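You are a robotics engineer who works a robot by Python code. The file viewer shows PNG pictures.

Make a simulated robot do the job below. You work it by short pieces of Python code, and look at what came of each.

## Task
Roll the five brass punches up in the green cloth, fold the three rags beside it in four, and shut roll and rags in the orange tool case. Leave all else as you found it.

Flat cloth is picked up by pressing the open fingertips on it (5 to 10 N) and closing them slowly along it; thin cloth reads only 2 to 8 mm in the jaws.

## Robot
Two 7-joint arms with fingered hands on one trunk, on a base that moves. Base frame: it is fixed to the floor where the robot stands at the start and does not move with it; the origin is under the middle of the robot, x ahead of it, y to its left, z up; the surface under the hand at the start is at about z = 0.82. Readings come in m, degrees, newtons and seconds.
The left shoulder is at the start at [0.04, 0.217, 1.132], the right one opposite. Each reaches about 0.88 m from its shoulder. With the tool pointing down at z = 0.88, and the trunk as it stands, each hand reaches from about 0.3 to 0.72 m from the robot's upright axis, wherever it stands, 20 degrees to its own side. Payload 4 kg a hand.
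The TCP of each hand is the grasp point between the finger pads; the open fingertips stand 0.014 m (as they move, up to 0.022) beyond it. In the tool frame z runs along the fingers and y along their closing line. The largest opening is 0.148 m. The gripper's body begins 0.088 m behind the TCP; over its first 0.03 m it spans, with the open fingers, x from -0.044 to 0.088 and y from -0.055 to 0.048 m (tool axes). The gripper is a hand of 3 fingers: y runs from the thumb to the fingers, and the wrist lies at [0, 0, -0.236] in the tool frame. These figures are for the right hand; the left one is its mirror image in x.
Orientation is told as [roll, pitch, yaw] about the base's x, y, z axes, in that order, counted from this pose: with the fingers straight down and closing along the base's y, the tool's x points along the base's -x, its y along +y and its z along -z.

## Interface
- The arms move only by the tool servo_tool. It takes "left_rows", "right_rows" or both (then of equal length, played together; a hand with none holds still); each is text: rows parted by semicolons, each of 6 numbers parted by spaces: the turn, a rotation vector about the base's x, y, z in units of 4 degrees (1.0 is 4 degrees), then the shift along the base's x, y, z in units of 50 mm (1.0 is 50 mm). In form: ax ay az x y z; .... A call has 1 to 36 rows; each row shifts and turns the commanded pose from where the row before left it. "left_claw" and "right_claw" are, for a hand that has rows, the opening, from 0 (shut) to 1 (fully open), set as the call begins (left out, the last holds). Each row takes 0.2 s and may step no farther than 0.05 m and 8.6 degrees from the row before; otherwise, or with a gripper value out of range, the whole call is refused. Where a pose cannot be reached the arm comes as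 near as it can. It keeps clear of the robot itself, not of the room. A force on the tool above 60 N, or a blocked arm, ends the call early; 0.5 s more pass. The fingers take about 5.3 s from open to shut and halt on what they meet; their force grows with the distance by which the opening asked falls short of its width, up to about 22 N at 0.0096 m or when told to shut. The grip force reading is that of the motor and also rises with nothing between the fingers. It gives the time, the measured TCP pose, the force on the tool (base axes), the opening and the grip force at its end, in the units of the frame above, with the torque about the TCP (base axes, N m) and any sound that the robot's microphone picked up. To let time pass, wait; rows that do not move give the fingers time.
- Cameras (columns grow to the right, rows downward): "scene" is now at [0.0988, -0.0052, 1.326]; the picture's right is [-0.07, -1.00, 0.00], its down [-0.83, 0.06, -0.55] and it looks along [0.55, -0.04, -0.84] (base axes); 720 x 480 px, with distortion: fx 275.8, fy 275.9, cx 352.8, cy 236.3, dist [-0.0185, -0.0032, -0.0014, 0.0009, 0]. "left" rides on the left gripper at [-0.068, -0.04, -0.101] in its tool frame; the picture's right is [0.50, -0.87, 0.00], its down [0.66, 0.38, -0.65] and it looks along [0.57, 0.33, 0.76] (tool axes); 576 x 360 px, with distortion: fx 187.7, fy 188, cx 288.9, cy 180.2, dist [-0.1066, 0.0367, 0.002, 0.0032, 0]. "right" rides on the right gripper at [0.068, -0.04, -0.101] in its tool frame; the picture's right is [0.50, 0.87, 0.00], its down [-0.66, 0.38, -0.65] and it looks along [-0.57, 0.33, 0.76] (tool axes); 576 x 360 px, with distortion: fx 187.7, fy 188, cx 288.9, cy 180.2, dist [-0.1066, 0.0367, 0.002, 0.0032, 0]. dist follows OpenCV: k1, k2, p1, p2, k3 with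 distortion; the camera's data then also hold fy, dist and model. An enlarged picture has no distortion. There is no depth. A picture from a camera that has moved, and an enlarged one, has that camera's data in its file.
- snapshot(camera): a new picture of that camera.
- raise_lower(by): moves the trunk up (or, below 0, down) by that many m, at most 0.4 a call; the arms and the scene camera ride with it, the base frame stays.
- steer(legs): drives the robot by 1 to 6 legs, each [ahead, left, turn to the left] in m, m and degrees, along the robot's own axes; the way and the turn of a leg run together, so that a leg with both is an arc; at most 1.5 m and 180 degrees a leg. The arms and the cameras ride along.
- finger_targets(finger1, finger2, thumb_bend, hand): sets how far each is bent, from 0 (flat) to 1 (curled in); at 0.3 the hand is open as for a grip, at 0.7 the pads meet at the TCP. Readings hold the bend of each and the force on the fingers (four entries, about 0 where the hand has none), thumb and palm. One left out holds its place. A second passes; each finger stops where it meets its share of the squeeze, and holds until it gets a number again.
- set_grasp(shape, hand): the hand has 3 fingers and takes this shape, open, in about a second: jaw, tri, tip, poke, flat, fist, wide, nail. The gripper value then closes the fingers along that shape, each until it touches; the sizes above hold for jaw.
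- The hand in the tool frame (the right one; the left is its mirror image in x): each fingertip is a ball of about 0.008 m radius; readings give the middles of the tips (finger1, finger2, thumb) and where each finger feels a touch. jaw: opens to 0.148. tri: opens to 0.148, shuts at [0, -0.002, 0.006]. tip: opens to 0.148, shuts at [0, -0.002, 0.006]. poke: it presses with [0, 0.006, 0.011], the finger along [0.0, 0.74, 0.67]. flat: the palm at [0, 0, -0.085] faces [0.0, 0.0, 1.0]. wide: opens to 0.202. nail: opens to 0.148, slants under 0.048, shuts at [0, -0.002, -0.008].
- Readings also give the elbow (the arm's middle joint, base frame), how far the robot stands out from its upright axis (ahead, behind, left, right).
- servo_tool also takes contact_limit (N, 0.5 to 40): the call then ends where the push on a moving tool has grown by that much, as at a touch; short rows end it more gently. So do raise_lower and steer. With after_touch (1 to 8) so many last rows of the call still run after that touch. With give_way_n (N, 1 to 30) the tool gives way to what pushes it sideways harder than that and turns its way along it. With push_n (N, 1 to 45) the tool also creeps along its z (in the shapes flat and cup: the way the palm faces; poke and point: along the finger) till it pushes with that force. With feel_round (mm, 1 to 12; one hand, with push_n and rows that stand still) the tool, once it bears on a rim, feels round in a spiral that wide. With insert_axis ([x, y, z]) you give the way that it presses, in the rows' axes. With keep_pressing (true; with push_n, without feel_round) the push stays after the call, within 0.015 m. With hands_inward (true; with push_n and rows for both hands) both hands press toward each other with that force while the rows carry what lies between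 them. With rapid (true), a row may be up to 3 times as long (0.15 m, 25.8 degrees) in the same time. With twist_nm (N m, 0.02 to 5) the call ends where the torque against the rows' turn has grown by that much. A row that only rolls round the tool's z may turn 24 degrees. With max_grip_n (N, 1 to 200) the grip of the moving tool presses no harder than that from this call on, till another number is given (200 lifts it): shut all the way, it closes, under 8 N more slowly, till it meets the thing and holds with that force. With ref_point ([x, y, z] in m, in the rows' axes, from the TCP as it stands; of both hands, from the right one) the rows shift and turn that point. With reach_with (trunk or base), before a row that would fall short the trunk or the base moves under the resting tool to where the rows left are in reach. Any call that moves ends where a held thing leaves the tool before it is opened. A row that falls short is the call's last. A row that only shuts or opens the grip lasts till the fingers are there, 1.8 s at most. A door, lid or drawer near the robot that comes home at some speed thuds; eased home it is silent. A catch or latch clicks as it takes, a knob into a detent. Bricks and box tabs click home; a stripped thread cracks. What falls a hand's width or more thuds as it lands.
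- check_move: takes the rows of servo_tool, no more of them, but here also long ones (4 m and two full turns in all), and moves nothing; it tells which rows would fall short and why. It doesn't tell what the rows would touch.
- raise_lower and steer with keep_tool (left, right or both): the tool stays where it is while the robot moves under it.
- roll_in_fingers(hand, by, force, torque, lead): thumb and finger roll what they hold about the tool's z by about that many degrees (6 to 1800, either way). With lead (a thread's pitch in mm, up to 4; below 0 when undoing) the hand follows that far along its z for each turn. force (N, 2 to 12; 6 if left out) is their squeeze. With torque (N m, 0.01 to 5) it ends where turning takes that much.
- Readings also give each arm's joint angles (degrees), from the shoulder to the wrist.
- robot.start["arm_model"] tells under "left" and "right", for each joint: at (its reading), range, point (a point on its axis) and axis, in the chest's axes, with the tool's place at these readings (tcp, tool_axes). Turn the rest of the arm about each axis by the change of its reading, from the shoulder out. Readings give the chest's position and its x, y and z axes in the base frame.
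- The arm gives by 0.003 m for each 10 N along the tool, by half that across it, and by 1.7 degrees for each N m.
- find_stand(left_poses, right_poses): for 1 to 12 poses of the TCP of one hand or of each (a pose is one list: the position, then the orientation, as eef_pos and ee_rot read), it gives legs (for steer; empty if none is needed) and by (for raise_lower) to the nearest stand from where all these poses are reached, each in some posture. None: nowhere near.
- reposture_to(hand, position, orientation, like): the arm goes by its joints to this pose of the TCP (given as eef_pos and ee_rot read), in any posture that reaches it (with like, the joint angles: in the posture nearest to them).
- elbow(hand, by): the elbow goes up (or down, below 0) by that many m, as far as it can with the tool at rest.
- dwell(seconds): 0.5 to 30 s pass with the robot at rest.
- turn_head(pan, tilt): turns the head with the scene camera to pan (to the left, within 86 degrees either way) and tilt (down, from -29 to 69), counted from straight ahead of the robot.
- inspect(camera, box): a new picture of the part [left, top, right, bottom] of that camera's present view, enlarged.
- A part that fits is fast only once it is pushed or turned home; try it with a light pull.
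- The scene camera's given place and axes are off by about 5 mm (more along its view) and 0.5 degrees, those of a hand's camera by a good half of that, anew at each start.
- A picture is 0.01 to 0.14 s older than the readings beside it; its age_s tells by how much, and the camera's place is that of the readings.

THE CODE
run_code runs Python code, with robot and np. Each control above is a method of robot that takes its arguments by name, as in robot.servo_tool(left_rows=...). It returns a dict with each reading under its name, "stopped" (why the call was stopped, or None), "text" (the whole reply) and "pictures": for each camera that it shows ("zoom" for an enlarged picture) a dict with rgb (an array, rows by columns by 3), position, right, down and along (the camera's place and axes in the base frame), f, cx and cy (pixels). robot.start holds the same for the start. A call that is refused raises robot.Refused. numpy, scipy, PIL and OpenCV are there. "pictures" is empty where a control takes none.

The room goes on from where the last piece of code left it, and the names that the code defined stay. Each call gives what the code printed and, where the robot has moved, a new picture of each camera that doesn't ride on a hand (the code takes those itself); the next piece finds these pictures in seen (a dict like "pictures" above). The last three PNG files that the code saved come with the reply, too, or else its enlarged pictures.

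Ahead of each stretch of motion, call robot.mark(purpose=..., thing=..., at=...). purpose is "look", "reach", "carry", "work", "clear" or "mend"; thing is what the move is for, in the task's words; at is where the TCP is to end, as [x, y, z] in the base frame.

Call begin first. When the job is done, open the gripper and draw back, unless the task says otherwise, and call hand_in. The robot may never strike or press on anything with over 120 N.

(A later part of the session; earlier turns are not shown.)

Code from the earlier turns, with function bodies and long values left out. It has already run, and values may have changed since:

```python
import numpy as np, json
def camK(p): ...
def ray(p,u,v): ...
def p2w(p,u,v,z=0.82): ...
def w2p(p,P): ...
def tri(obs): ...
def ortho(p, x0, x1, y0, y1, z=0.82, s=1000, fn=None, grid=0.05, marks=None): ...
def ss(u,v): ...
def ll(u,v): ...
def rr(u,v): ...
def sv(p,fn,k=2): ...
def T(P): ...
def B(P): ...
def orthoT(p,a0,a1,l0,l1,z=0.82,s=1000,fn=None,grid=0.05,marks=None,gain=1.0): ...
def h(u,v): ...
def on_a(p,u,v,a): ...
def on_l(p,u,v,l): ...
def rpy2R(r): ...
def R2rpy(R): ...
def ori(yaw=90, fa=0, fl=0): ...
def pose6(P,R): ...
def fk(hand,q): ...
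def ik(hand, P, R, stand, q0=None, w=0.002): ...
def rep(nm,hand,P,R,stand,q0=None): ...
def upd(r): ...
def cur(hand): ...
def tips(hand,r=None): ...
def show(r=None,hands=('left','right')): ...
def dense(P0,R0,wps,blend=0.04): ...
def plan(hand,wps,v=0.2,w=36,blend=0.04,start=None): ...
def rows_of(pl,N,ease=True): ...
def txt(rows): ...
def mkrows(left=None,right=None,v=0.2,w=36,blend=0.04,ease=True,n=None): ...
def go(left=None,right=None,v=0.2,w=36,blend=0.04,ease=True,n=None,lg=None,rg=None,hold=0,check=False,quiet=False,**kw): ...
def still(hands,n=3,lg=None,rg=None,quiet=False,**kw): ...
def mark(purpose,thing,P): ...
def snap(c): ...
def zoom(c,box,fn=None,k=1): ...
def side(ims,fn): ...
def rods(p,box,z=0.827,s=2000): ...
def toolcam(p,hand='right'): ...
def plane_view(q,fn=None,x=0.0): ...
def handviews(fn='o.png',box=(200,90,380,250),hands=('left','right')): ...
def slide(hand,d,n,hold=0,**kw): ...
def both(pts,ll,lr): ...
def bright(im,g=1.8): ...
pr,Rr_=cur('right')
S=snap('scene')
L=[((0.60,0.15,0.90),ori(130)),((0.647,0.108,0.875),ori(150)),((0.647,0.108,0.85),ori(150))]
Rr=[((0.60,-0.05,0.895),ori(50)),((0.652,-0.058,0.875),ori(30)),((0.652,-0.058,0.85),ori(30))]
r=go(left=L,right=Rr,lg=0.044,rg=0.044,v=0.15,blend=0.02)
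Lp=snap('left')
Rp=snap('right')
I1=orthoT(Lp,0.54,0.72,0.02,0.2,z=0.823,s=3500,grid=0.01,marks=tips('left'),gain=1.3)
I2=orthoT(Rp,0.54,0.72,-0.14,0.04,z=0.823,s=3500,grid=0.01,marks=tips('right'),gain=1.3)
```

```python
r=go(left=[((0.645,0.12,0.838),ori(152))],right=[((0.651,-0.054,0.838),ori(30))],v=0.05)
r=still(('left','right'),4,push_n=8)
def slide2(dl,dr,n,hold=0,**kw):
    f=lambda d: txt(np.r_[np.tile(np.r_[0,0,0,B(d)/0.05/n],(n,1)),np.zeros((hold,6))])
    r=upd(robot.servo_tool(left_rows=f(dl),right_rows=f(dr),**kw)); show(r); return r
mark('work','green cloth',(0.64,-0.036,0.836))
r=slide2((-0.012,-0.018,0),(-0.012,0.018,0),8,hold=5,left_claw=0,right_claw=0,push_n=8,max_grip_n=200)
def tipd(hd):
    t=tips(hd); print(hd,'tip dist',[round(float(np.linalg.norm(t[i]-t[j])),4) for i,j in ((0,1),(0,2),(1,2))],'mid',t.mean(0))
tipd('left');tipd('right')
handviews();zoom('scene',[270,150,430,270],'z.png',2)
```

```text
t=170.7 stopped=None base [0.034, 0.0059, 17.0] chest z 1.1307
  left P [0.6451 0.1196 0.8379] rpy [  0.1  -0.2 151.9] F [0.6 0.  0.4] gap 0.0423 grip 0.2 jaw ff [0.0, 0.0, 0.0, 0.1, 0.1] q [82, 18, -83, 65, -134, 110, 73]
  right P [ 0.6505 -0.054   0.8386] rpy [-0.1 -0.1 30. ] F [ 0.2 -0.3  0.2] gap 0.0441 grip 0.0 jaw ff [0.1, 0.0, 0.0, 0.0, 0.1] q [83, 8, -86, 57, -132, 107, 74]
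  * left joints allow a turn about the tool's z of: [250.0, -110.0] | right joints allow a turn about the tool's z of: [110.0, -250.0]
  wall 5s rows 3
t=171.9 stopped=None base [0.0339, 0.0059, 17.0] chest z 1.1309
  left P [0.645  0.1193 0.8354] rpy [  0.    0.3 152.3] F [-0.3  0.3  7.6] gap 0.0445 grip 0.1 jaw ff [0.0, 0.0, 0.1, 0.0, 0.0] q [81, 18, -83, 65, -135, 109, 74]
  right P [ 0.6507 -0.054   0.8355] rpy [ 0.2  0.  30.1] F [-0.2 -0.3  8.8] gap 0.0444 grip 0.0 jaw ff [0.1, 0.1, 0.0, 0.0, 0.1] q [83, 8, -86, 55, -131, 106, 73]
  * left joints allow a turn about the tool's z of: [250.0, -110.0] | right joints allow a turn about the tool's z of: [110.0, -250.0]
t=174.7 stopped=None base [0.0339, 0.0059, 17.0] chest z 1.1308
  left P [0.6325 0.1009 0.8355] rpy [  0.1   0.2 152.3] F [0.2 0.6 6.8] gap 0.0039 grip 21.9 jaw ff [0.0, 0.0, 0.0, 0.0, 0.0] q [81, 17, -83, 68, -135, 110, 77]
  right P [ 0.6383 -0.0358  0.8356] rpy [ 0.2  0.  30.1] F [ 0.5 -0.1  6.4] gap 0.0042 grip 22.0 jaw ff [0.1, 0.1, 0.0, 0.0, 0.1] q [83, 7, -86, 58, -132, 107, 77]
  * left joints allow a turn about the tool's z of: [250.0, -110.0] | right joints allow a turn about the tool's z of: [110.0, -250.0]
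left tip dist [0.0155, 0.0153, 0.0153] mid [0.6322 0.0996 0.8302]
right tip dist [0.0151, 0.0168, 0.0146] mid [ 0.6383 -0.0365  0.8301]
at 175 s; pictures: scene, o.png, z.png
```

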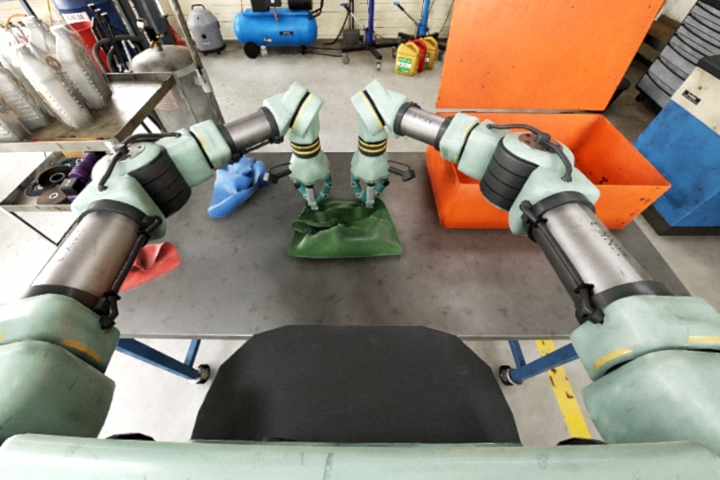

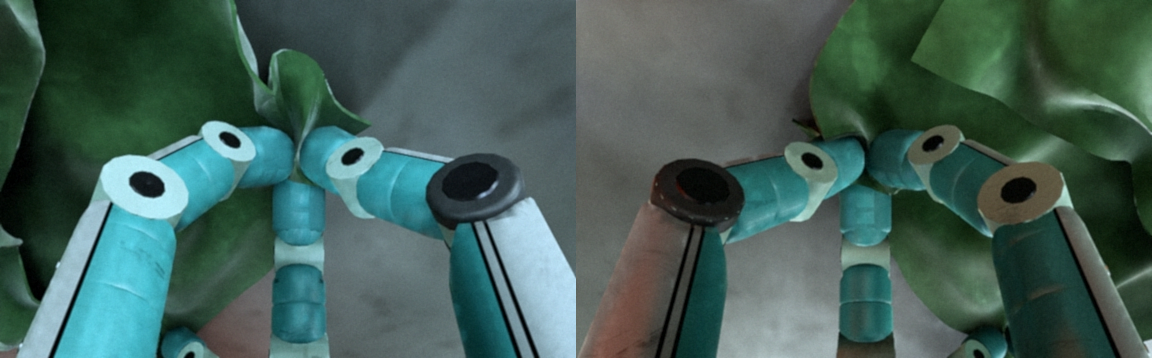

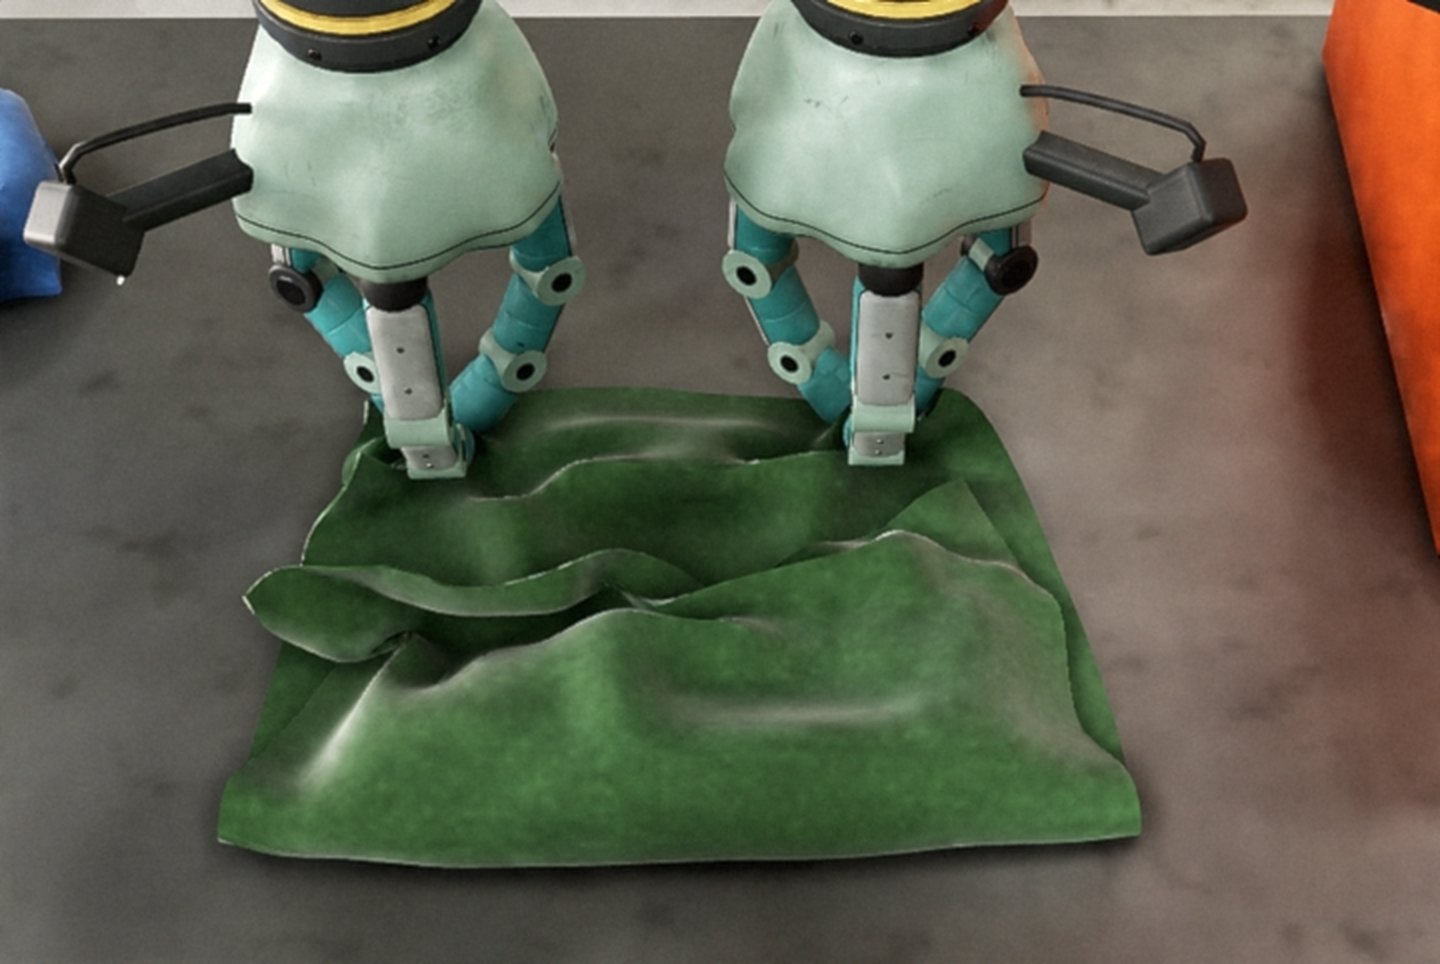

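```python
mark('work','green cloth',(0.46,-0.04,0.872))
def both2(pts,ll,lr,yl=152,yr=30):
    return dict(left=[((a-0.003,ll,z),ori(yl,f)) for a,z,f in pts],right=[((a+0.003,lr,z),ori(yr,f)) for a,z,f in pts])
k=both2([(0.627,0.865,0),(0.595,0.895,3),(0.55,0.905,7),(0.505,0.892,11),(0.47,0.877,14)],0.095,-0.044)
go(**k,check=True)
r=go(**k,v=0.07,w=15,blend=0.02,hold=2)
tipd('left');tipd('right')
side([bright(snap(c)['rgb'],1.3) for c in ('left','right')],'h.png');zoom('scene',[260,180,440,315],'z.png',2)
```

```text
check 7 every row is in reach
left fingertips at the last pose, as now bent (base frame): [[0.413, 0.223, 0.866], [0.428, 0.22, 0.87], [0.422, 0.235, 0.87]]
right fingertips at the last pose, as now bent (base frame): [[0.458, 0.092, 0.865], [0.469, 0.103, 0.869], [0.474, 0.088, 0.87]]
t=178.8 stopped=None base [0.034, 0.0059, 17.0] chest z 1.1307
  left P [0.4669 0.0951 0.8738] rpy [ -6.8  12.2 151. ] F [ 0.7 -1.7  0.5] gap 0.0036 grip 21.6 jaw ff [0.1, 0.0, 0.1, 0.0, 0.0] q [80, 30, -84, 126, -151, 120, 115]
  right P [ 0.4726 -0.0445  0.8729] rpy [ -7.3 -11.9  30.9] F [2.1 2.4 0.6] gap 0.004 grip 22.2 jaw ff [0.1, 0.0, 0.0, 0.0, 0.1] q [84, 21, -88, 120, -148, 117, 118]
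  * left joints allow a turn about the tool's z of: [330.0, -70.0] | right joints allow a turn about the tool's z of: [70.0, -330.0]
  wall 49s rows 19
left tip dist [0.0155, 0.0153, 0.0153] mid [0.4679 0.0938 0.8686]
right tip dist [0.0151, 0.0158, 0.0147] mid [ 0.4735 -0.0453  0.8675]
at 179 s; pictures: scene, h.png, z.png
```

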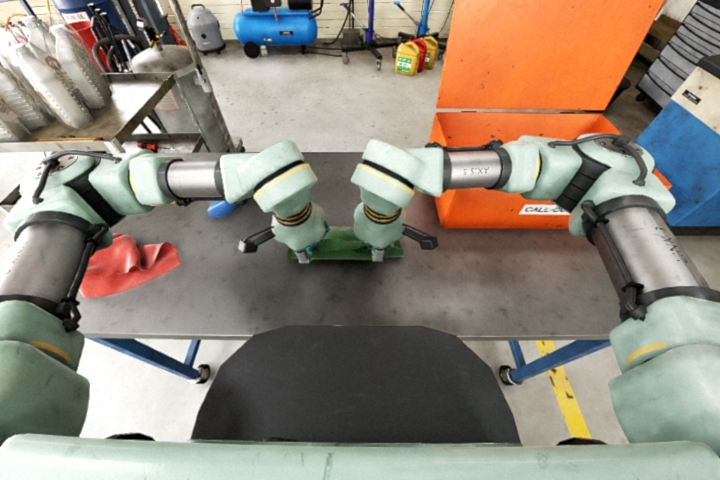

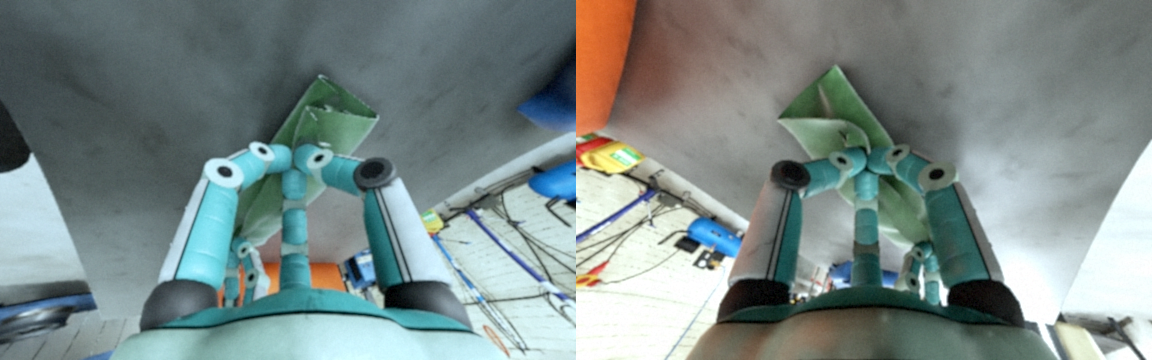

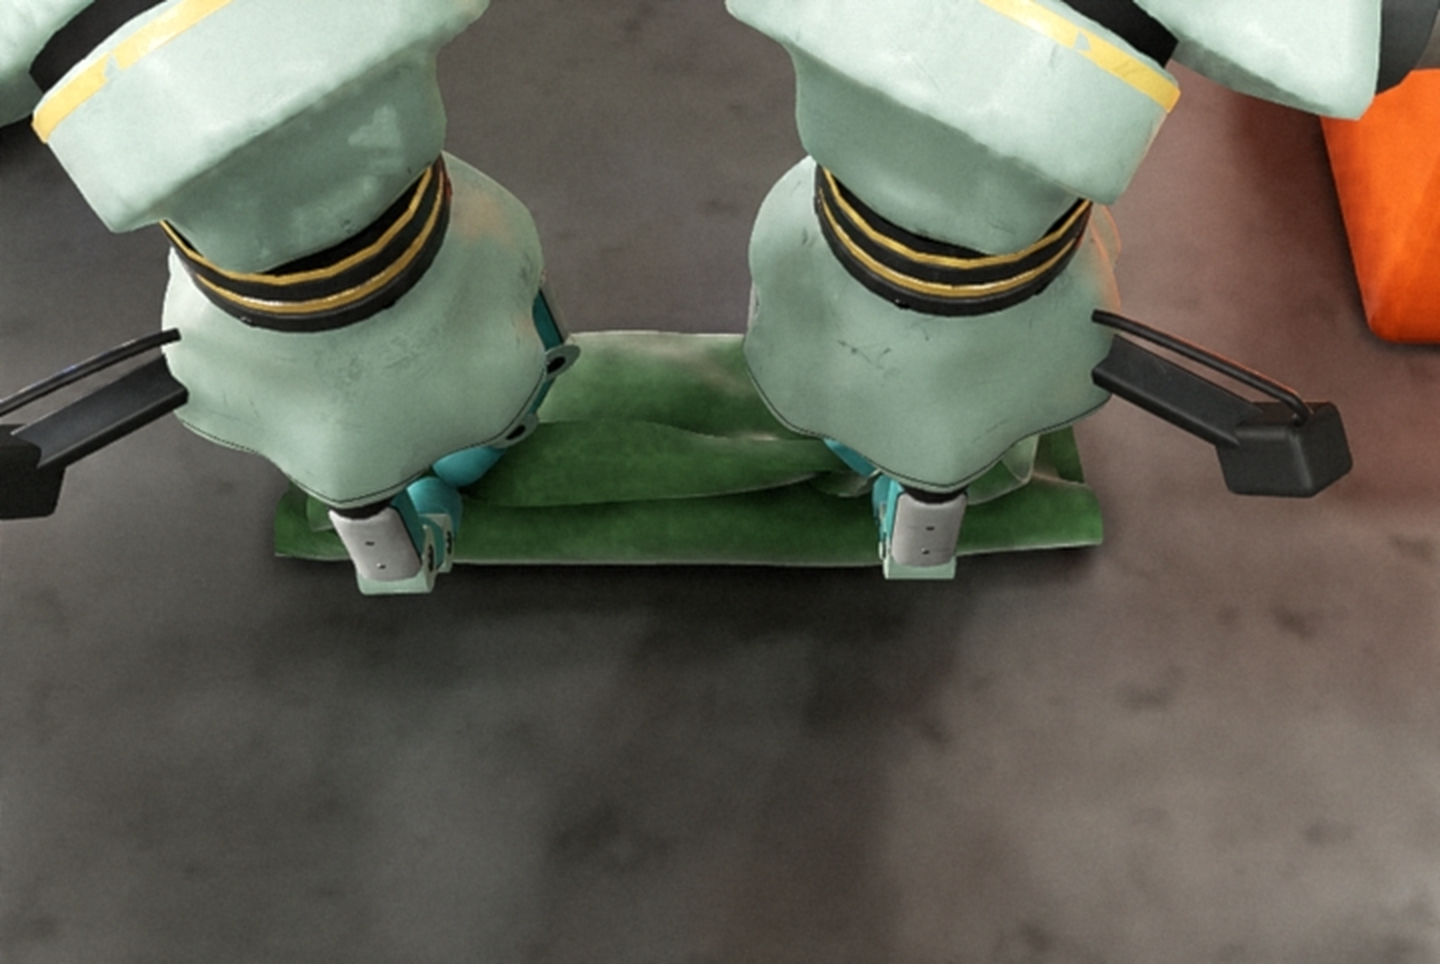

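```python
mark('work','green cloth',(0.432,-0.044,0.842))
k=both2([(0.443,0.868,17),(0.43,0.856,20),(0.429,0.841,22)],0.095,-0.044)
go(**k,check=True)
r=go(**k,v=0.035,w=15,blend=0.008,hold=2)
tipd('left');tipd('right')
side([bright(zoom(c,(170,40,410,260))['rgb'],1.3) for c in ('left','right')],'h.png');zoom('scene',[260,190,440,325],'z.png',2)
Lp=snap('left');Rp=snap('right')
I1=orthoT(Lp,0.38,0.58,-0.02,0.19,z=0.831,s=3000,grid=0.02,gain=1.5);I2=orthoT(Rp,0.38,0.58,-0.13,0.08,z=0.831,s=3000,grid=0.02,gain=1.5);side([I1,I2],'o.png')
```

```text
check 3 every row is in reach
left fingertips at the last pose, as now bent (base frame): [[0.375, 0.211, 0.832], [0.39, 0.209, 0.838], [0.383, 0.223, 0.838]]
right fingertips at the last pose, as now bent (base frame): [[0.42, 0.081, 0.832], [0.431, 0.092, 0.838], [0.434, 0.077, 0.838]]
t=181.8 stopped=None base [0.0339, 0.0059, 17.0] chest z 1.1298
  left P [0.4262 0.0952 0.8408] rpy [-10.3  19.2 150.3] F [ 1.3 -1.3  0.2] gap 0.0036 grip 21.7 jaw ff [0.0, 0.0, 0.0, 0.0, 0.0] q [84, 29, -100, 139, -162, 115, 135]
  right P [ 0.4317 -0.0438  0.843 ] rpy [-11.2 -19.2  31.7] F [2.  2.7 4.7] gap 0.0041 grip 22.0 jaw ff [0.0, 0.0, 0.0, 0.0, 0.0] q [87, 18, -102, 133, -158, 112, 140]
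  * left joints allow a turn about the tool's z of: [360.0, -40.0] | right joints allow a turn about the tool's z of: [40.0, -360.0]
  wall 53s rows 13
left tip dist [0.0155, 0.0153, 0.0153] mid [0.4279 0.0938 0.8358]
right tip dist [0.0151, 0.0158, 0.0147] mid [ 0.4333 -0.0446  0.8378]
at 182 s; pictures: scene, h.png, z.png, o.png
```

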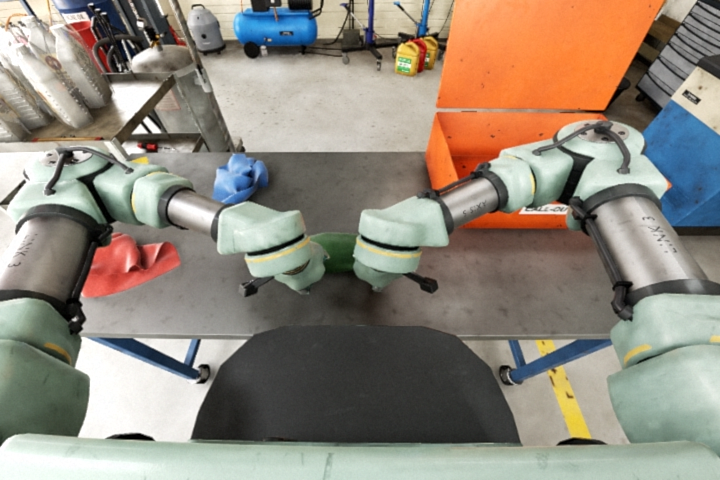

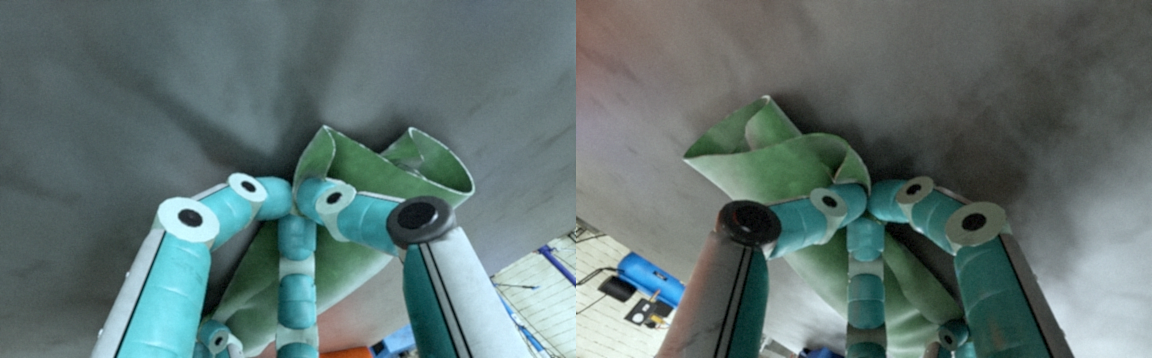

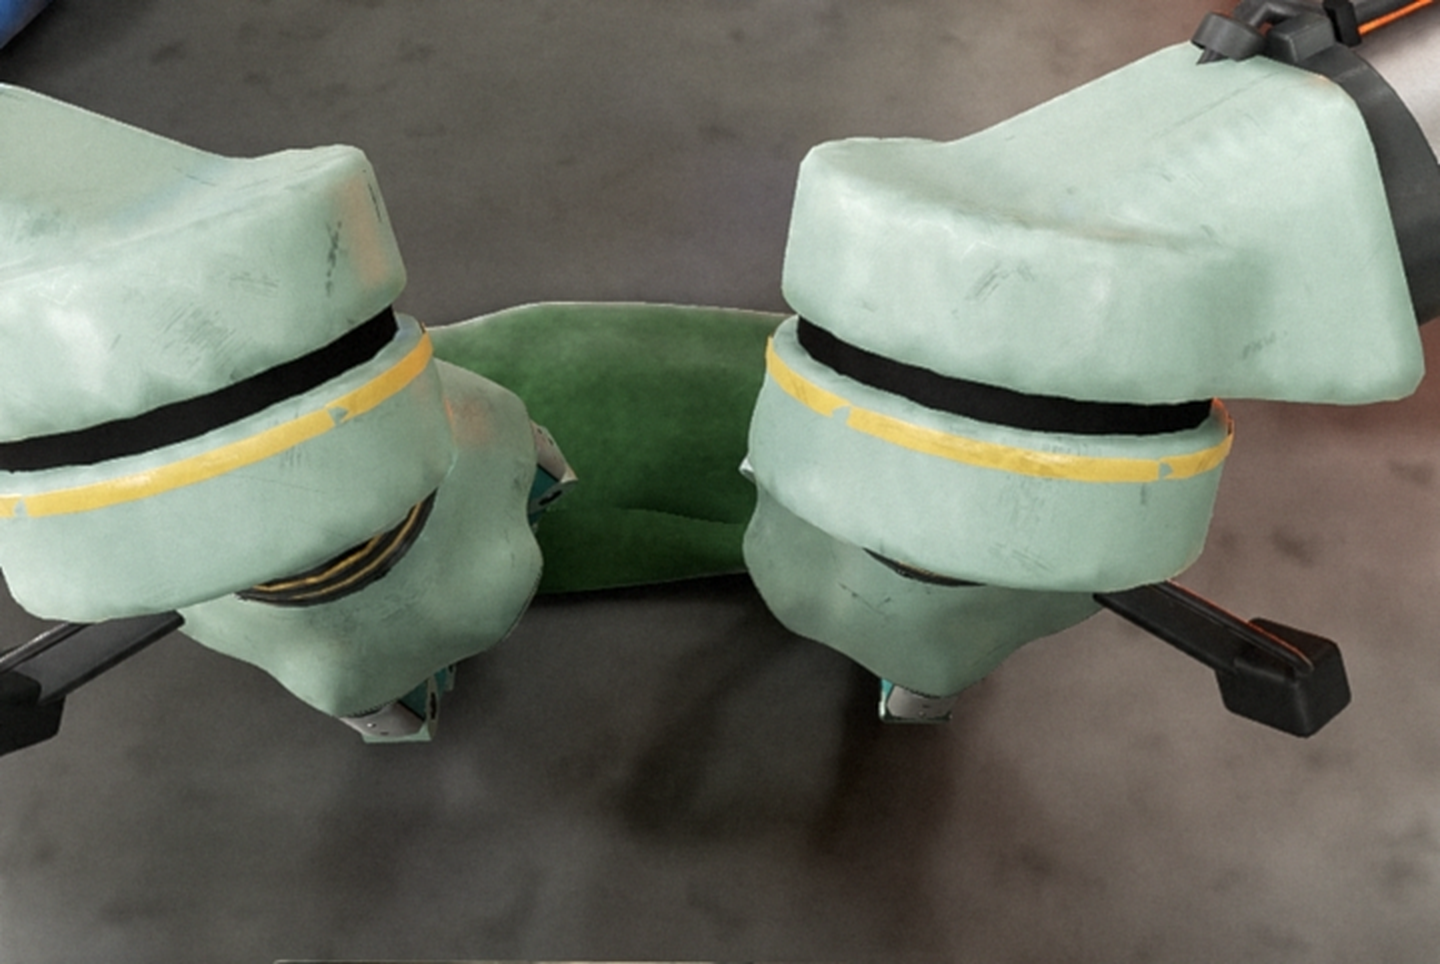

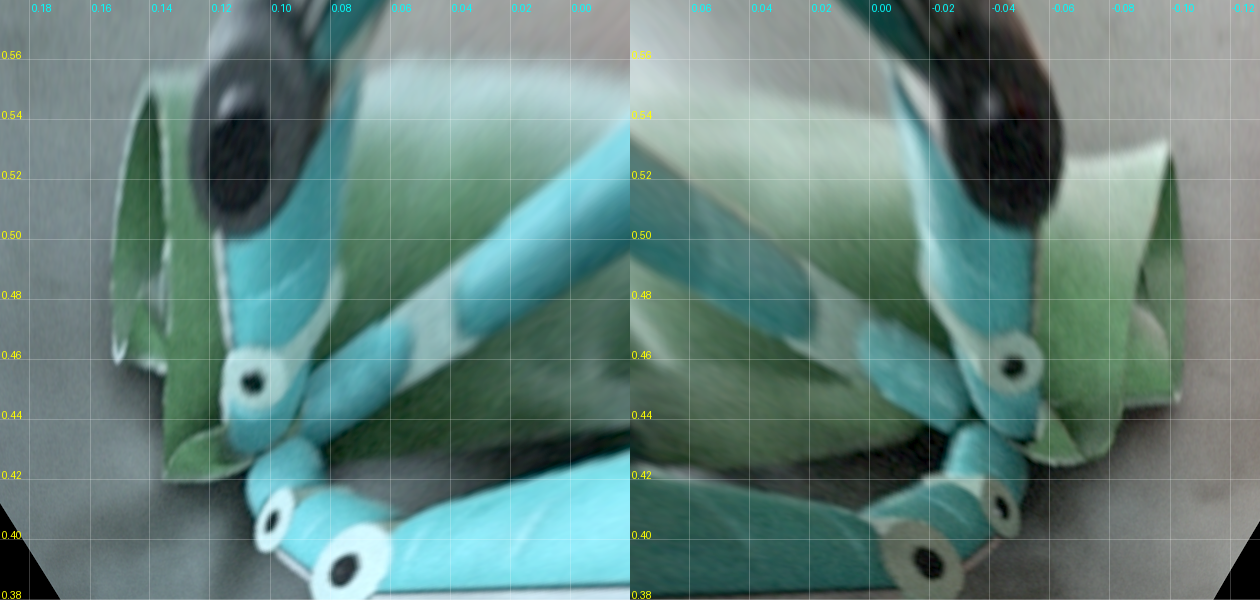

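```python
mark('work','green cloth',(0.388,-0.044,0.843))
k=both2([(0.415,0.846,14),(0.386,0.843,0)],0.093,-0.043)
go(**k,check=True)
r=go(**k,v=0.035,w=15,blend=0.008,hold=1)
tipd('left');tipd('right')
side([bright(zoom(c,(130,0,450,230))['rgb'],1.3) for c in ('left','right')],'h.png');zoom('scene',[260,200,440,335],'z.png',2)
Lp=snap('left');Rp=snap('right')
I1=orthoT(Lp,0.35,0.55,-0.02,0.19,z=0.831,s=3000,grid=0.02,gain=1.5);I2=orthoT(Rp,0.35,0.55,-0.13,0.08,z=0.831,s=3000,grid=0.02,gain=1.5);side([I1,I2],'o.png')
```

```text
check 5 every row is in reach
left fingertips at the last pose, as now bent (base frame): [[0.331, 0.196, 0.837], [0.347, 0.194, 0.838], [0.341, 0.208, 0.838]]
right fingertips at the last pose, as now bent (base frame): [[0.376, 0.069, 0.835], [0.388, 0.08, 0.835], [0.392, 0.065, 0.836]]
t=184.1 stopped=None base [0.034, 0.0059, 17.0] chest z 1.1298
  left P [0.3827 0.0932 0.8431] rpy [ -0.4   0.2 151.9] F [1.9 0.3 0.3] gap 0.0036 grip 22.4 jaw ff [0.1, 0.1, 0.0, 0.1, 0.0] q [80, 30, -89, 131, -137, 114, 126]
  right P [ 0.3904 -0.043   0.8433] rpy [ 0.   0.  29.8] F [2.8 0.7 5.1] gap 0.0041 grip 22.3 jaw ff [0.1, 0.1, 0.1, 0.0, 0.1] q [83, 21, -92, 124, -134, 110, 129]
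  * left joints allow a turn about the tool's z of: [330.0, -70.0] | right joints allow a turn about the tool's z of: [70.0, -320.0]
  wall 34s rows 11
left tip dist [0.0155, 0.0153, 0.0153] mid [0.3824 0.0919 0.8378]
right tip dist [0.0151, 0.0158, 0.0147] mid [ 0.39   -0.0438  0.8378]
at 184 s; pictures: scene, h.png, z.png, o.png
```

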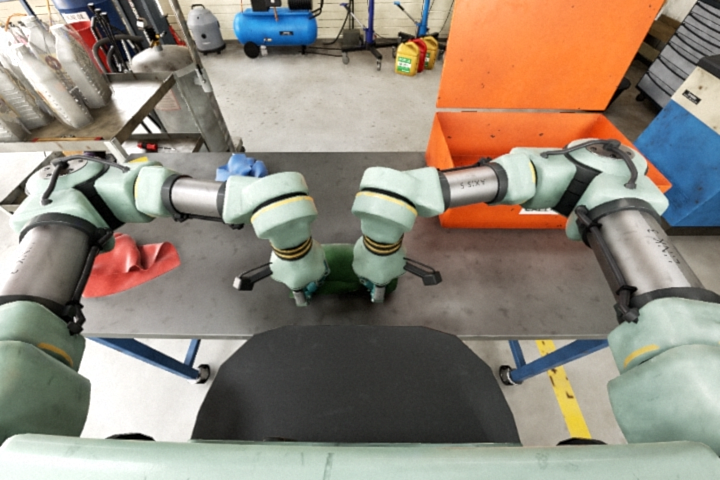

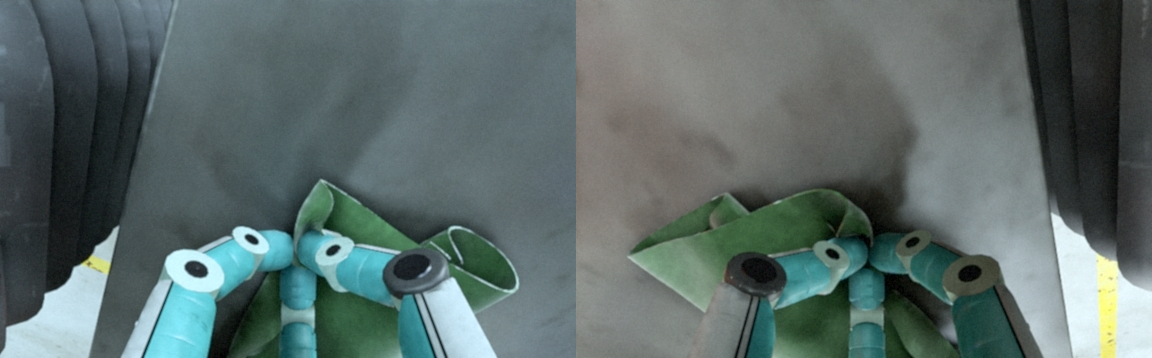

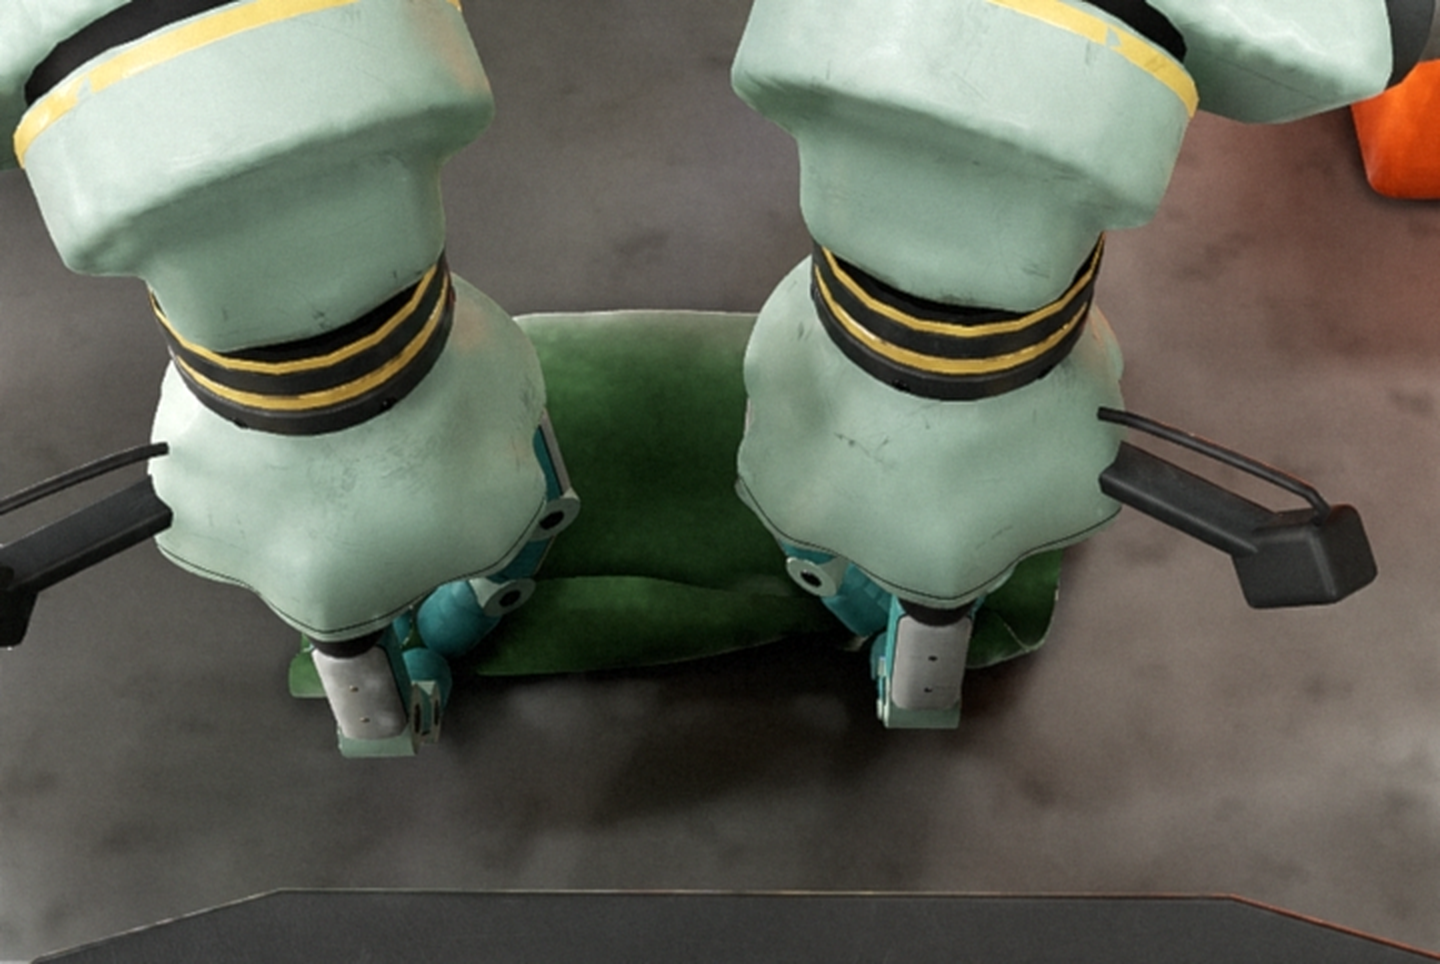

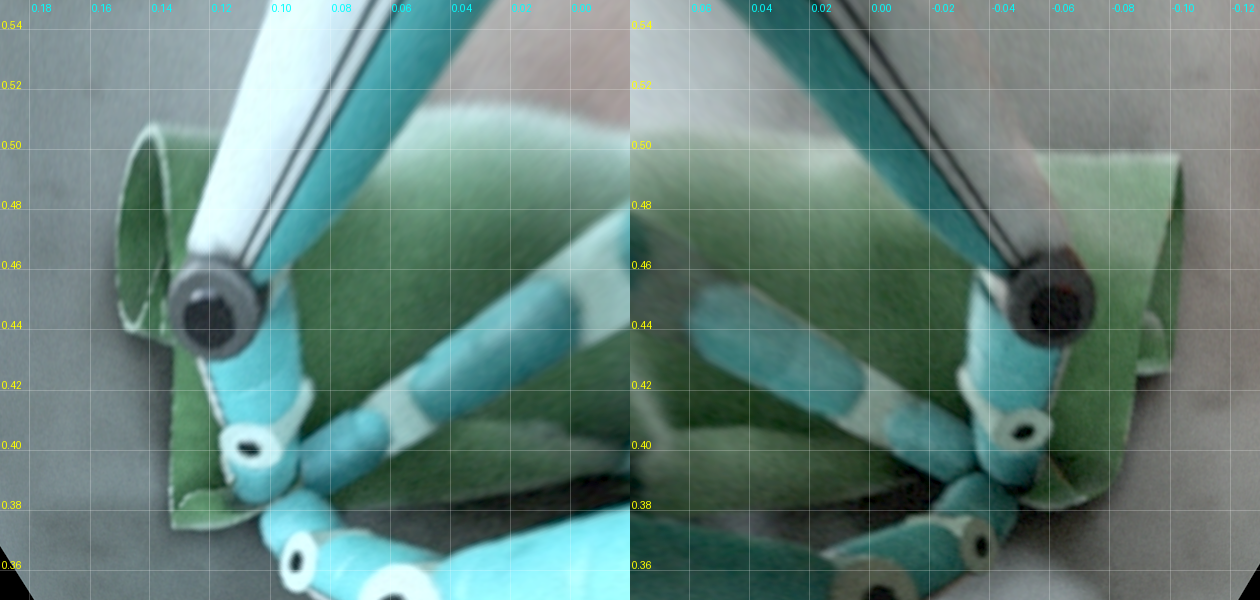

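```python
mark('clear','green cloth',(0.36,-0.05,0.90))
r=go(**both2([(0.378,0.841,0)],0.095,-0.045),lg=0.04,rg=0.04,v=0.01,n=6)
r=go(left=[((0.352,0.098,0.84),ori(152)),((0.352,0.11,0.885),ori(145)),((0.41,0.27,0.92),ori(110))],right=[((0.356,-0.048,0.84),ori(30)),((0.356,-0.052,0.885),ori(38)),((0.40,-0.10,0.915),ori(80))],v=0.13,blend=0.015)
S=snap('scene');orthoT(S,0.32,0.56,-0.16,0.2,z=0.83,s=3000,grid=0.02,fn='o.png',gain=1.3)
zoom('scene',[265,215,435,335],'z.png',2);side([bright(snap(c)['rgb'],1.3) for c in ('left','right')],'h.png')
st=(0.034,-0.004,1.13)
for P,y,f in [((0.77,-0.40,0.845),90,28),((0.77,-0.36,0.845),90,25),((0.68,-0.38,0.92),90,20),((0.68,-0.38,1.05),90,10)]:
    rep('place','right',P,ori(y,f),st,[84,55,-90,90,-125,100,0])
```

```text
t=187.6 stopped=None base [0.034, 0.0059, 17.0] chest z 1.1297
  left P [0.3751 0.0956 0.8412] rpy [ -0.1  -0.3 152. ] F [ 0.5 -0.5  0.7] gap 0.0401 grip 0.1 jaw ff [0.1, 0.0, 0.1, 0.1, 0.0] q [80, 30, -89, 132, -137, 114, 126]
  right P [ 0.3806 -0.0452  0.8393] rpy [ 0.1  0.1 30.3] F [ 0.5 -0.   0. ] gap 0.0393 grip 0.0 jaw ff [0.0, 0.1, 0.0, 0.0, 0.1] q [82, 21, -92, 126, -134, 110, 130]
  * left joints allow a turn about the tool's z of: [330.0, -70.0] | right joints allow a turn about the tool's z of: [70.0, -320.0]
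  wall 26s rows 7
t=190.7 stopped=None base [0.034, 0.0059, 17.0] chest z 1.1297
  left P [0.4102 0.27   0.9192] rpy [  0.3   0.2 110.5] F [0.1 0.5 0.8] gap 0.0401 grip 0.1 jaw ff [0.0, 0.1, 0.0, 0.1, 0.0] q [97, 61, -93, 129, -121, 109, 54]
  right P [ 0.3997 -0.0999  0.9149] rpy [-0.1  0.1 79.7] F [ 0.3 -0.2 -0.7] gap 0.0393 grip 0.1 jaw ff [0.0, 0.0, 0.1, 0.0, 0.0] q [97, 31, -94, 128, -118, 104, 75]
  * left joints allow a turn about the tool's z of: [230.0, -150.0] | right joints allow a turn about the tool's z of: [130.0, -250.0]
  wall 10s rows 11
place right q [  78.   36.  -80.   45. -123.   69.   -9.] err 0.000 0.0 elbow [ 0.38 -0.41  1.08]
place right q [  80.   33.  -81.   46. -125.   73.   -6.] err 0.000 0.0 elbow [ 0.39 -0.39  1.08]
place right q [  88.   49.  -84.   75. -128.   90.    0.] err 0.000 0.0 elbow [ 0.34 -0.47  1.12]
place right q [ 106.   37.  -94.   51. -123.  114.  -24.] err 0.000 0.0 elbow [ 0.37 -0.42  1.22]
at 191 s; pictures: scene, o.png, z.png, h.png
```

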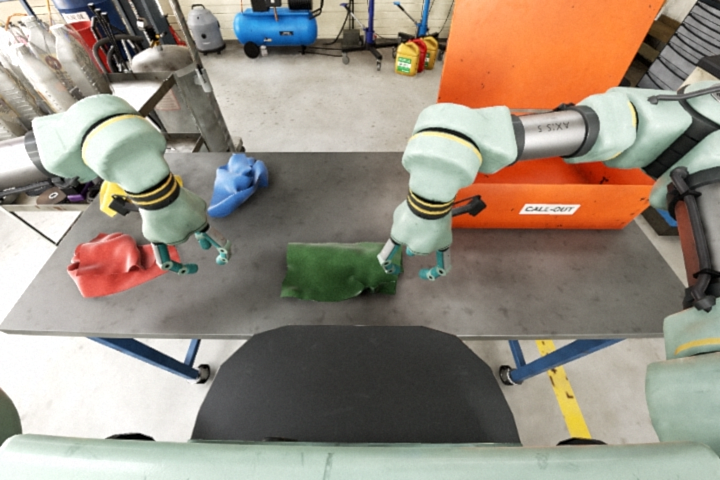

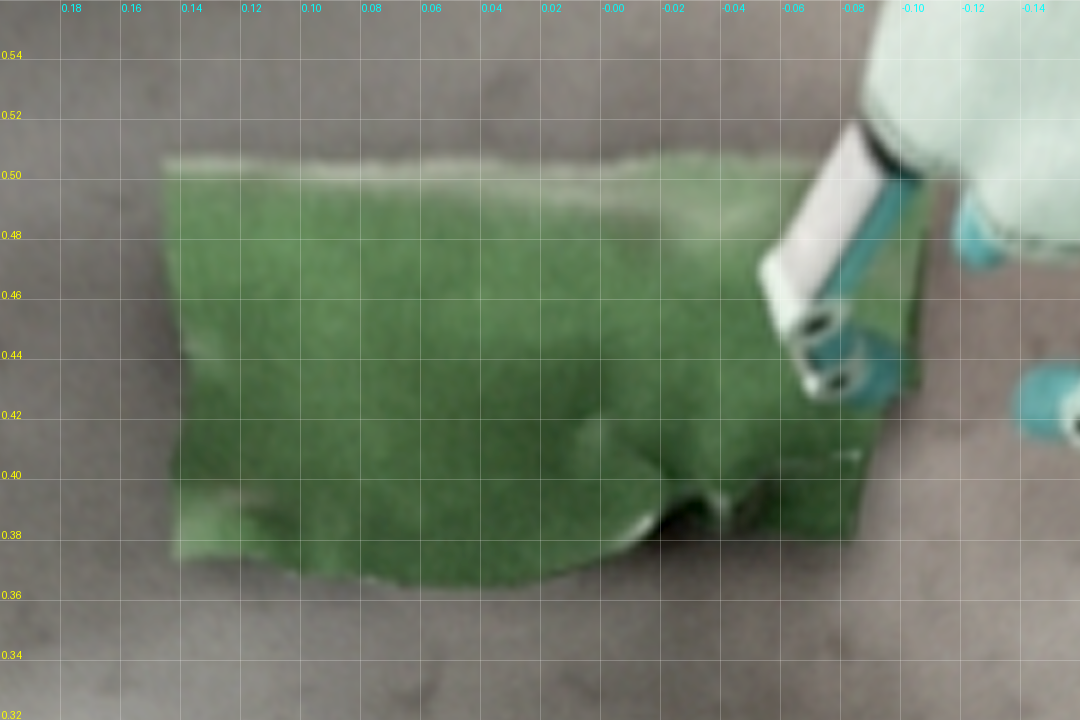

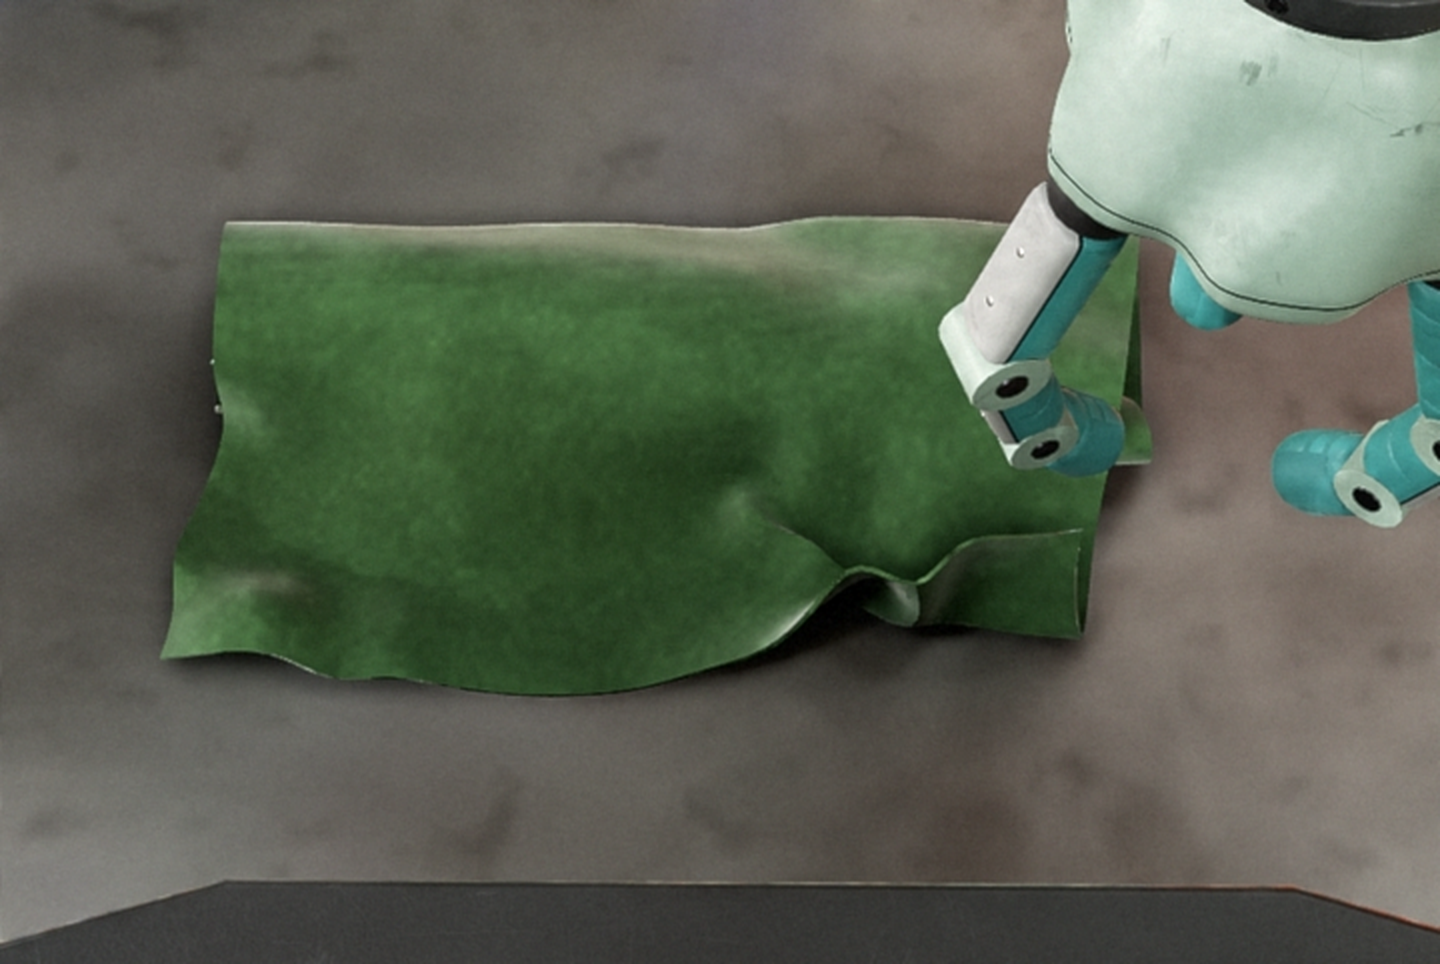

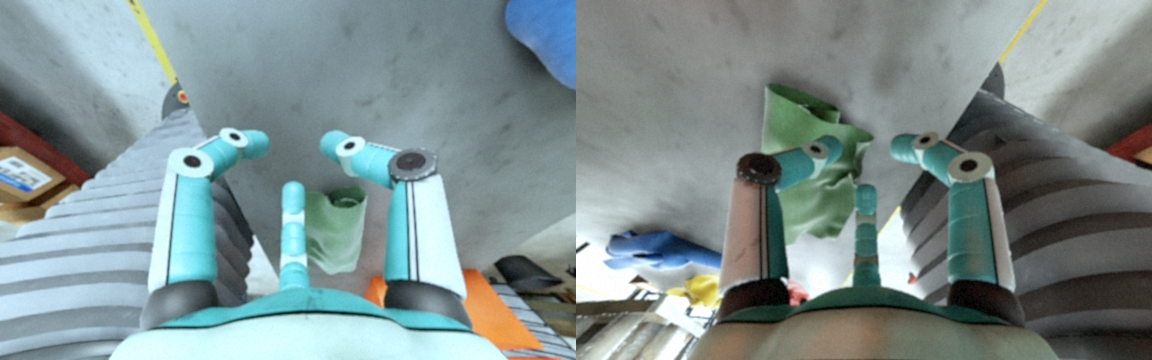

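```python
a=zoom('left',(295,170,391,230));b=zoom('right',(180,70,308,150));side([bright(a['rgb'],1.8),bright(b['rgb'],1.8)],'z.png')
```

```text
at 191 s; pictures: z.png
```

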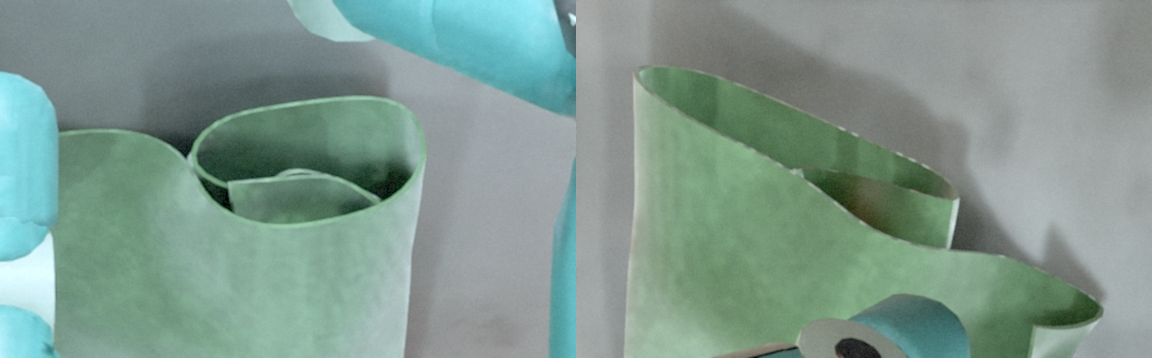

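```python
mark('reach','roll',(0.485,0.022,0.84))
Rr=[((0.43,-0.06,0.915),ori(150)),((0.465,-0.005,0.91),ori(215)),((0.485,0.022,0.895),ori(270))]
go(right=Rr,w=70,check=True)
r=go(right=Rr,w=70,rg=0.09,rapid=True)
r=upd(robot.finger_targets(finger1=0.48,finger2=0.48,thumb_bend=0.36,hand='right'));print(tips('right'))
Rp=snap('right');orthoT(Rp,0.34,0.56,-0.13,0.17,z=0.833,s=3000,grid=0.02,gain=1.5,marks=tips('right'),fn='o.png')
```

```text
check 16 every row is in reach
right fingertips at the last pose, as now bent (base frame): [[0.464, 0.188, 0.888], [0.478, 0.142, 0.889], [0.431, 0.153, 0.889]]
t=194.3 stopped=None base [0.034, 0.0059, 17.0] chest z 1.1297
  right P [0.4851 0.0225 0.8947] rpy [ -0.3  -0.4 -90. ] F [-0.1 -0.8 -0.2] gap 0.0895 grip 0.0 jaw ff [0.0, 0.0, 0.1, 0.0, 0.0] q [106, 8, -110, 98, -100, 84, -119]
  * right joints allow a turn about the tool's z of: [320.0, -50.0]
  wall 3s rows 16
[[ 0.5101  0.0662  0.8876]
 [ 0.5083 -0.02    0.8885]
 [ 0.4117  0.0228  0.8888]]
at 195 s; pictures: scene, o.png
```

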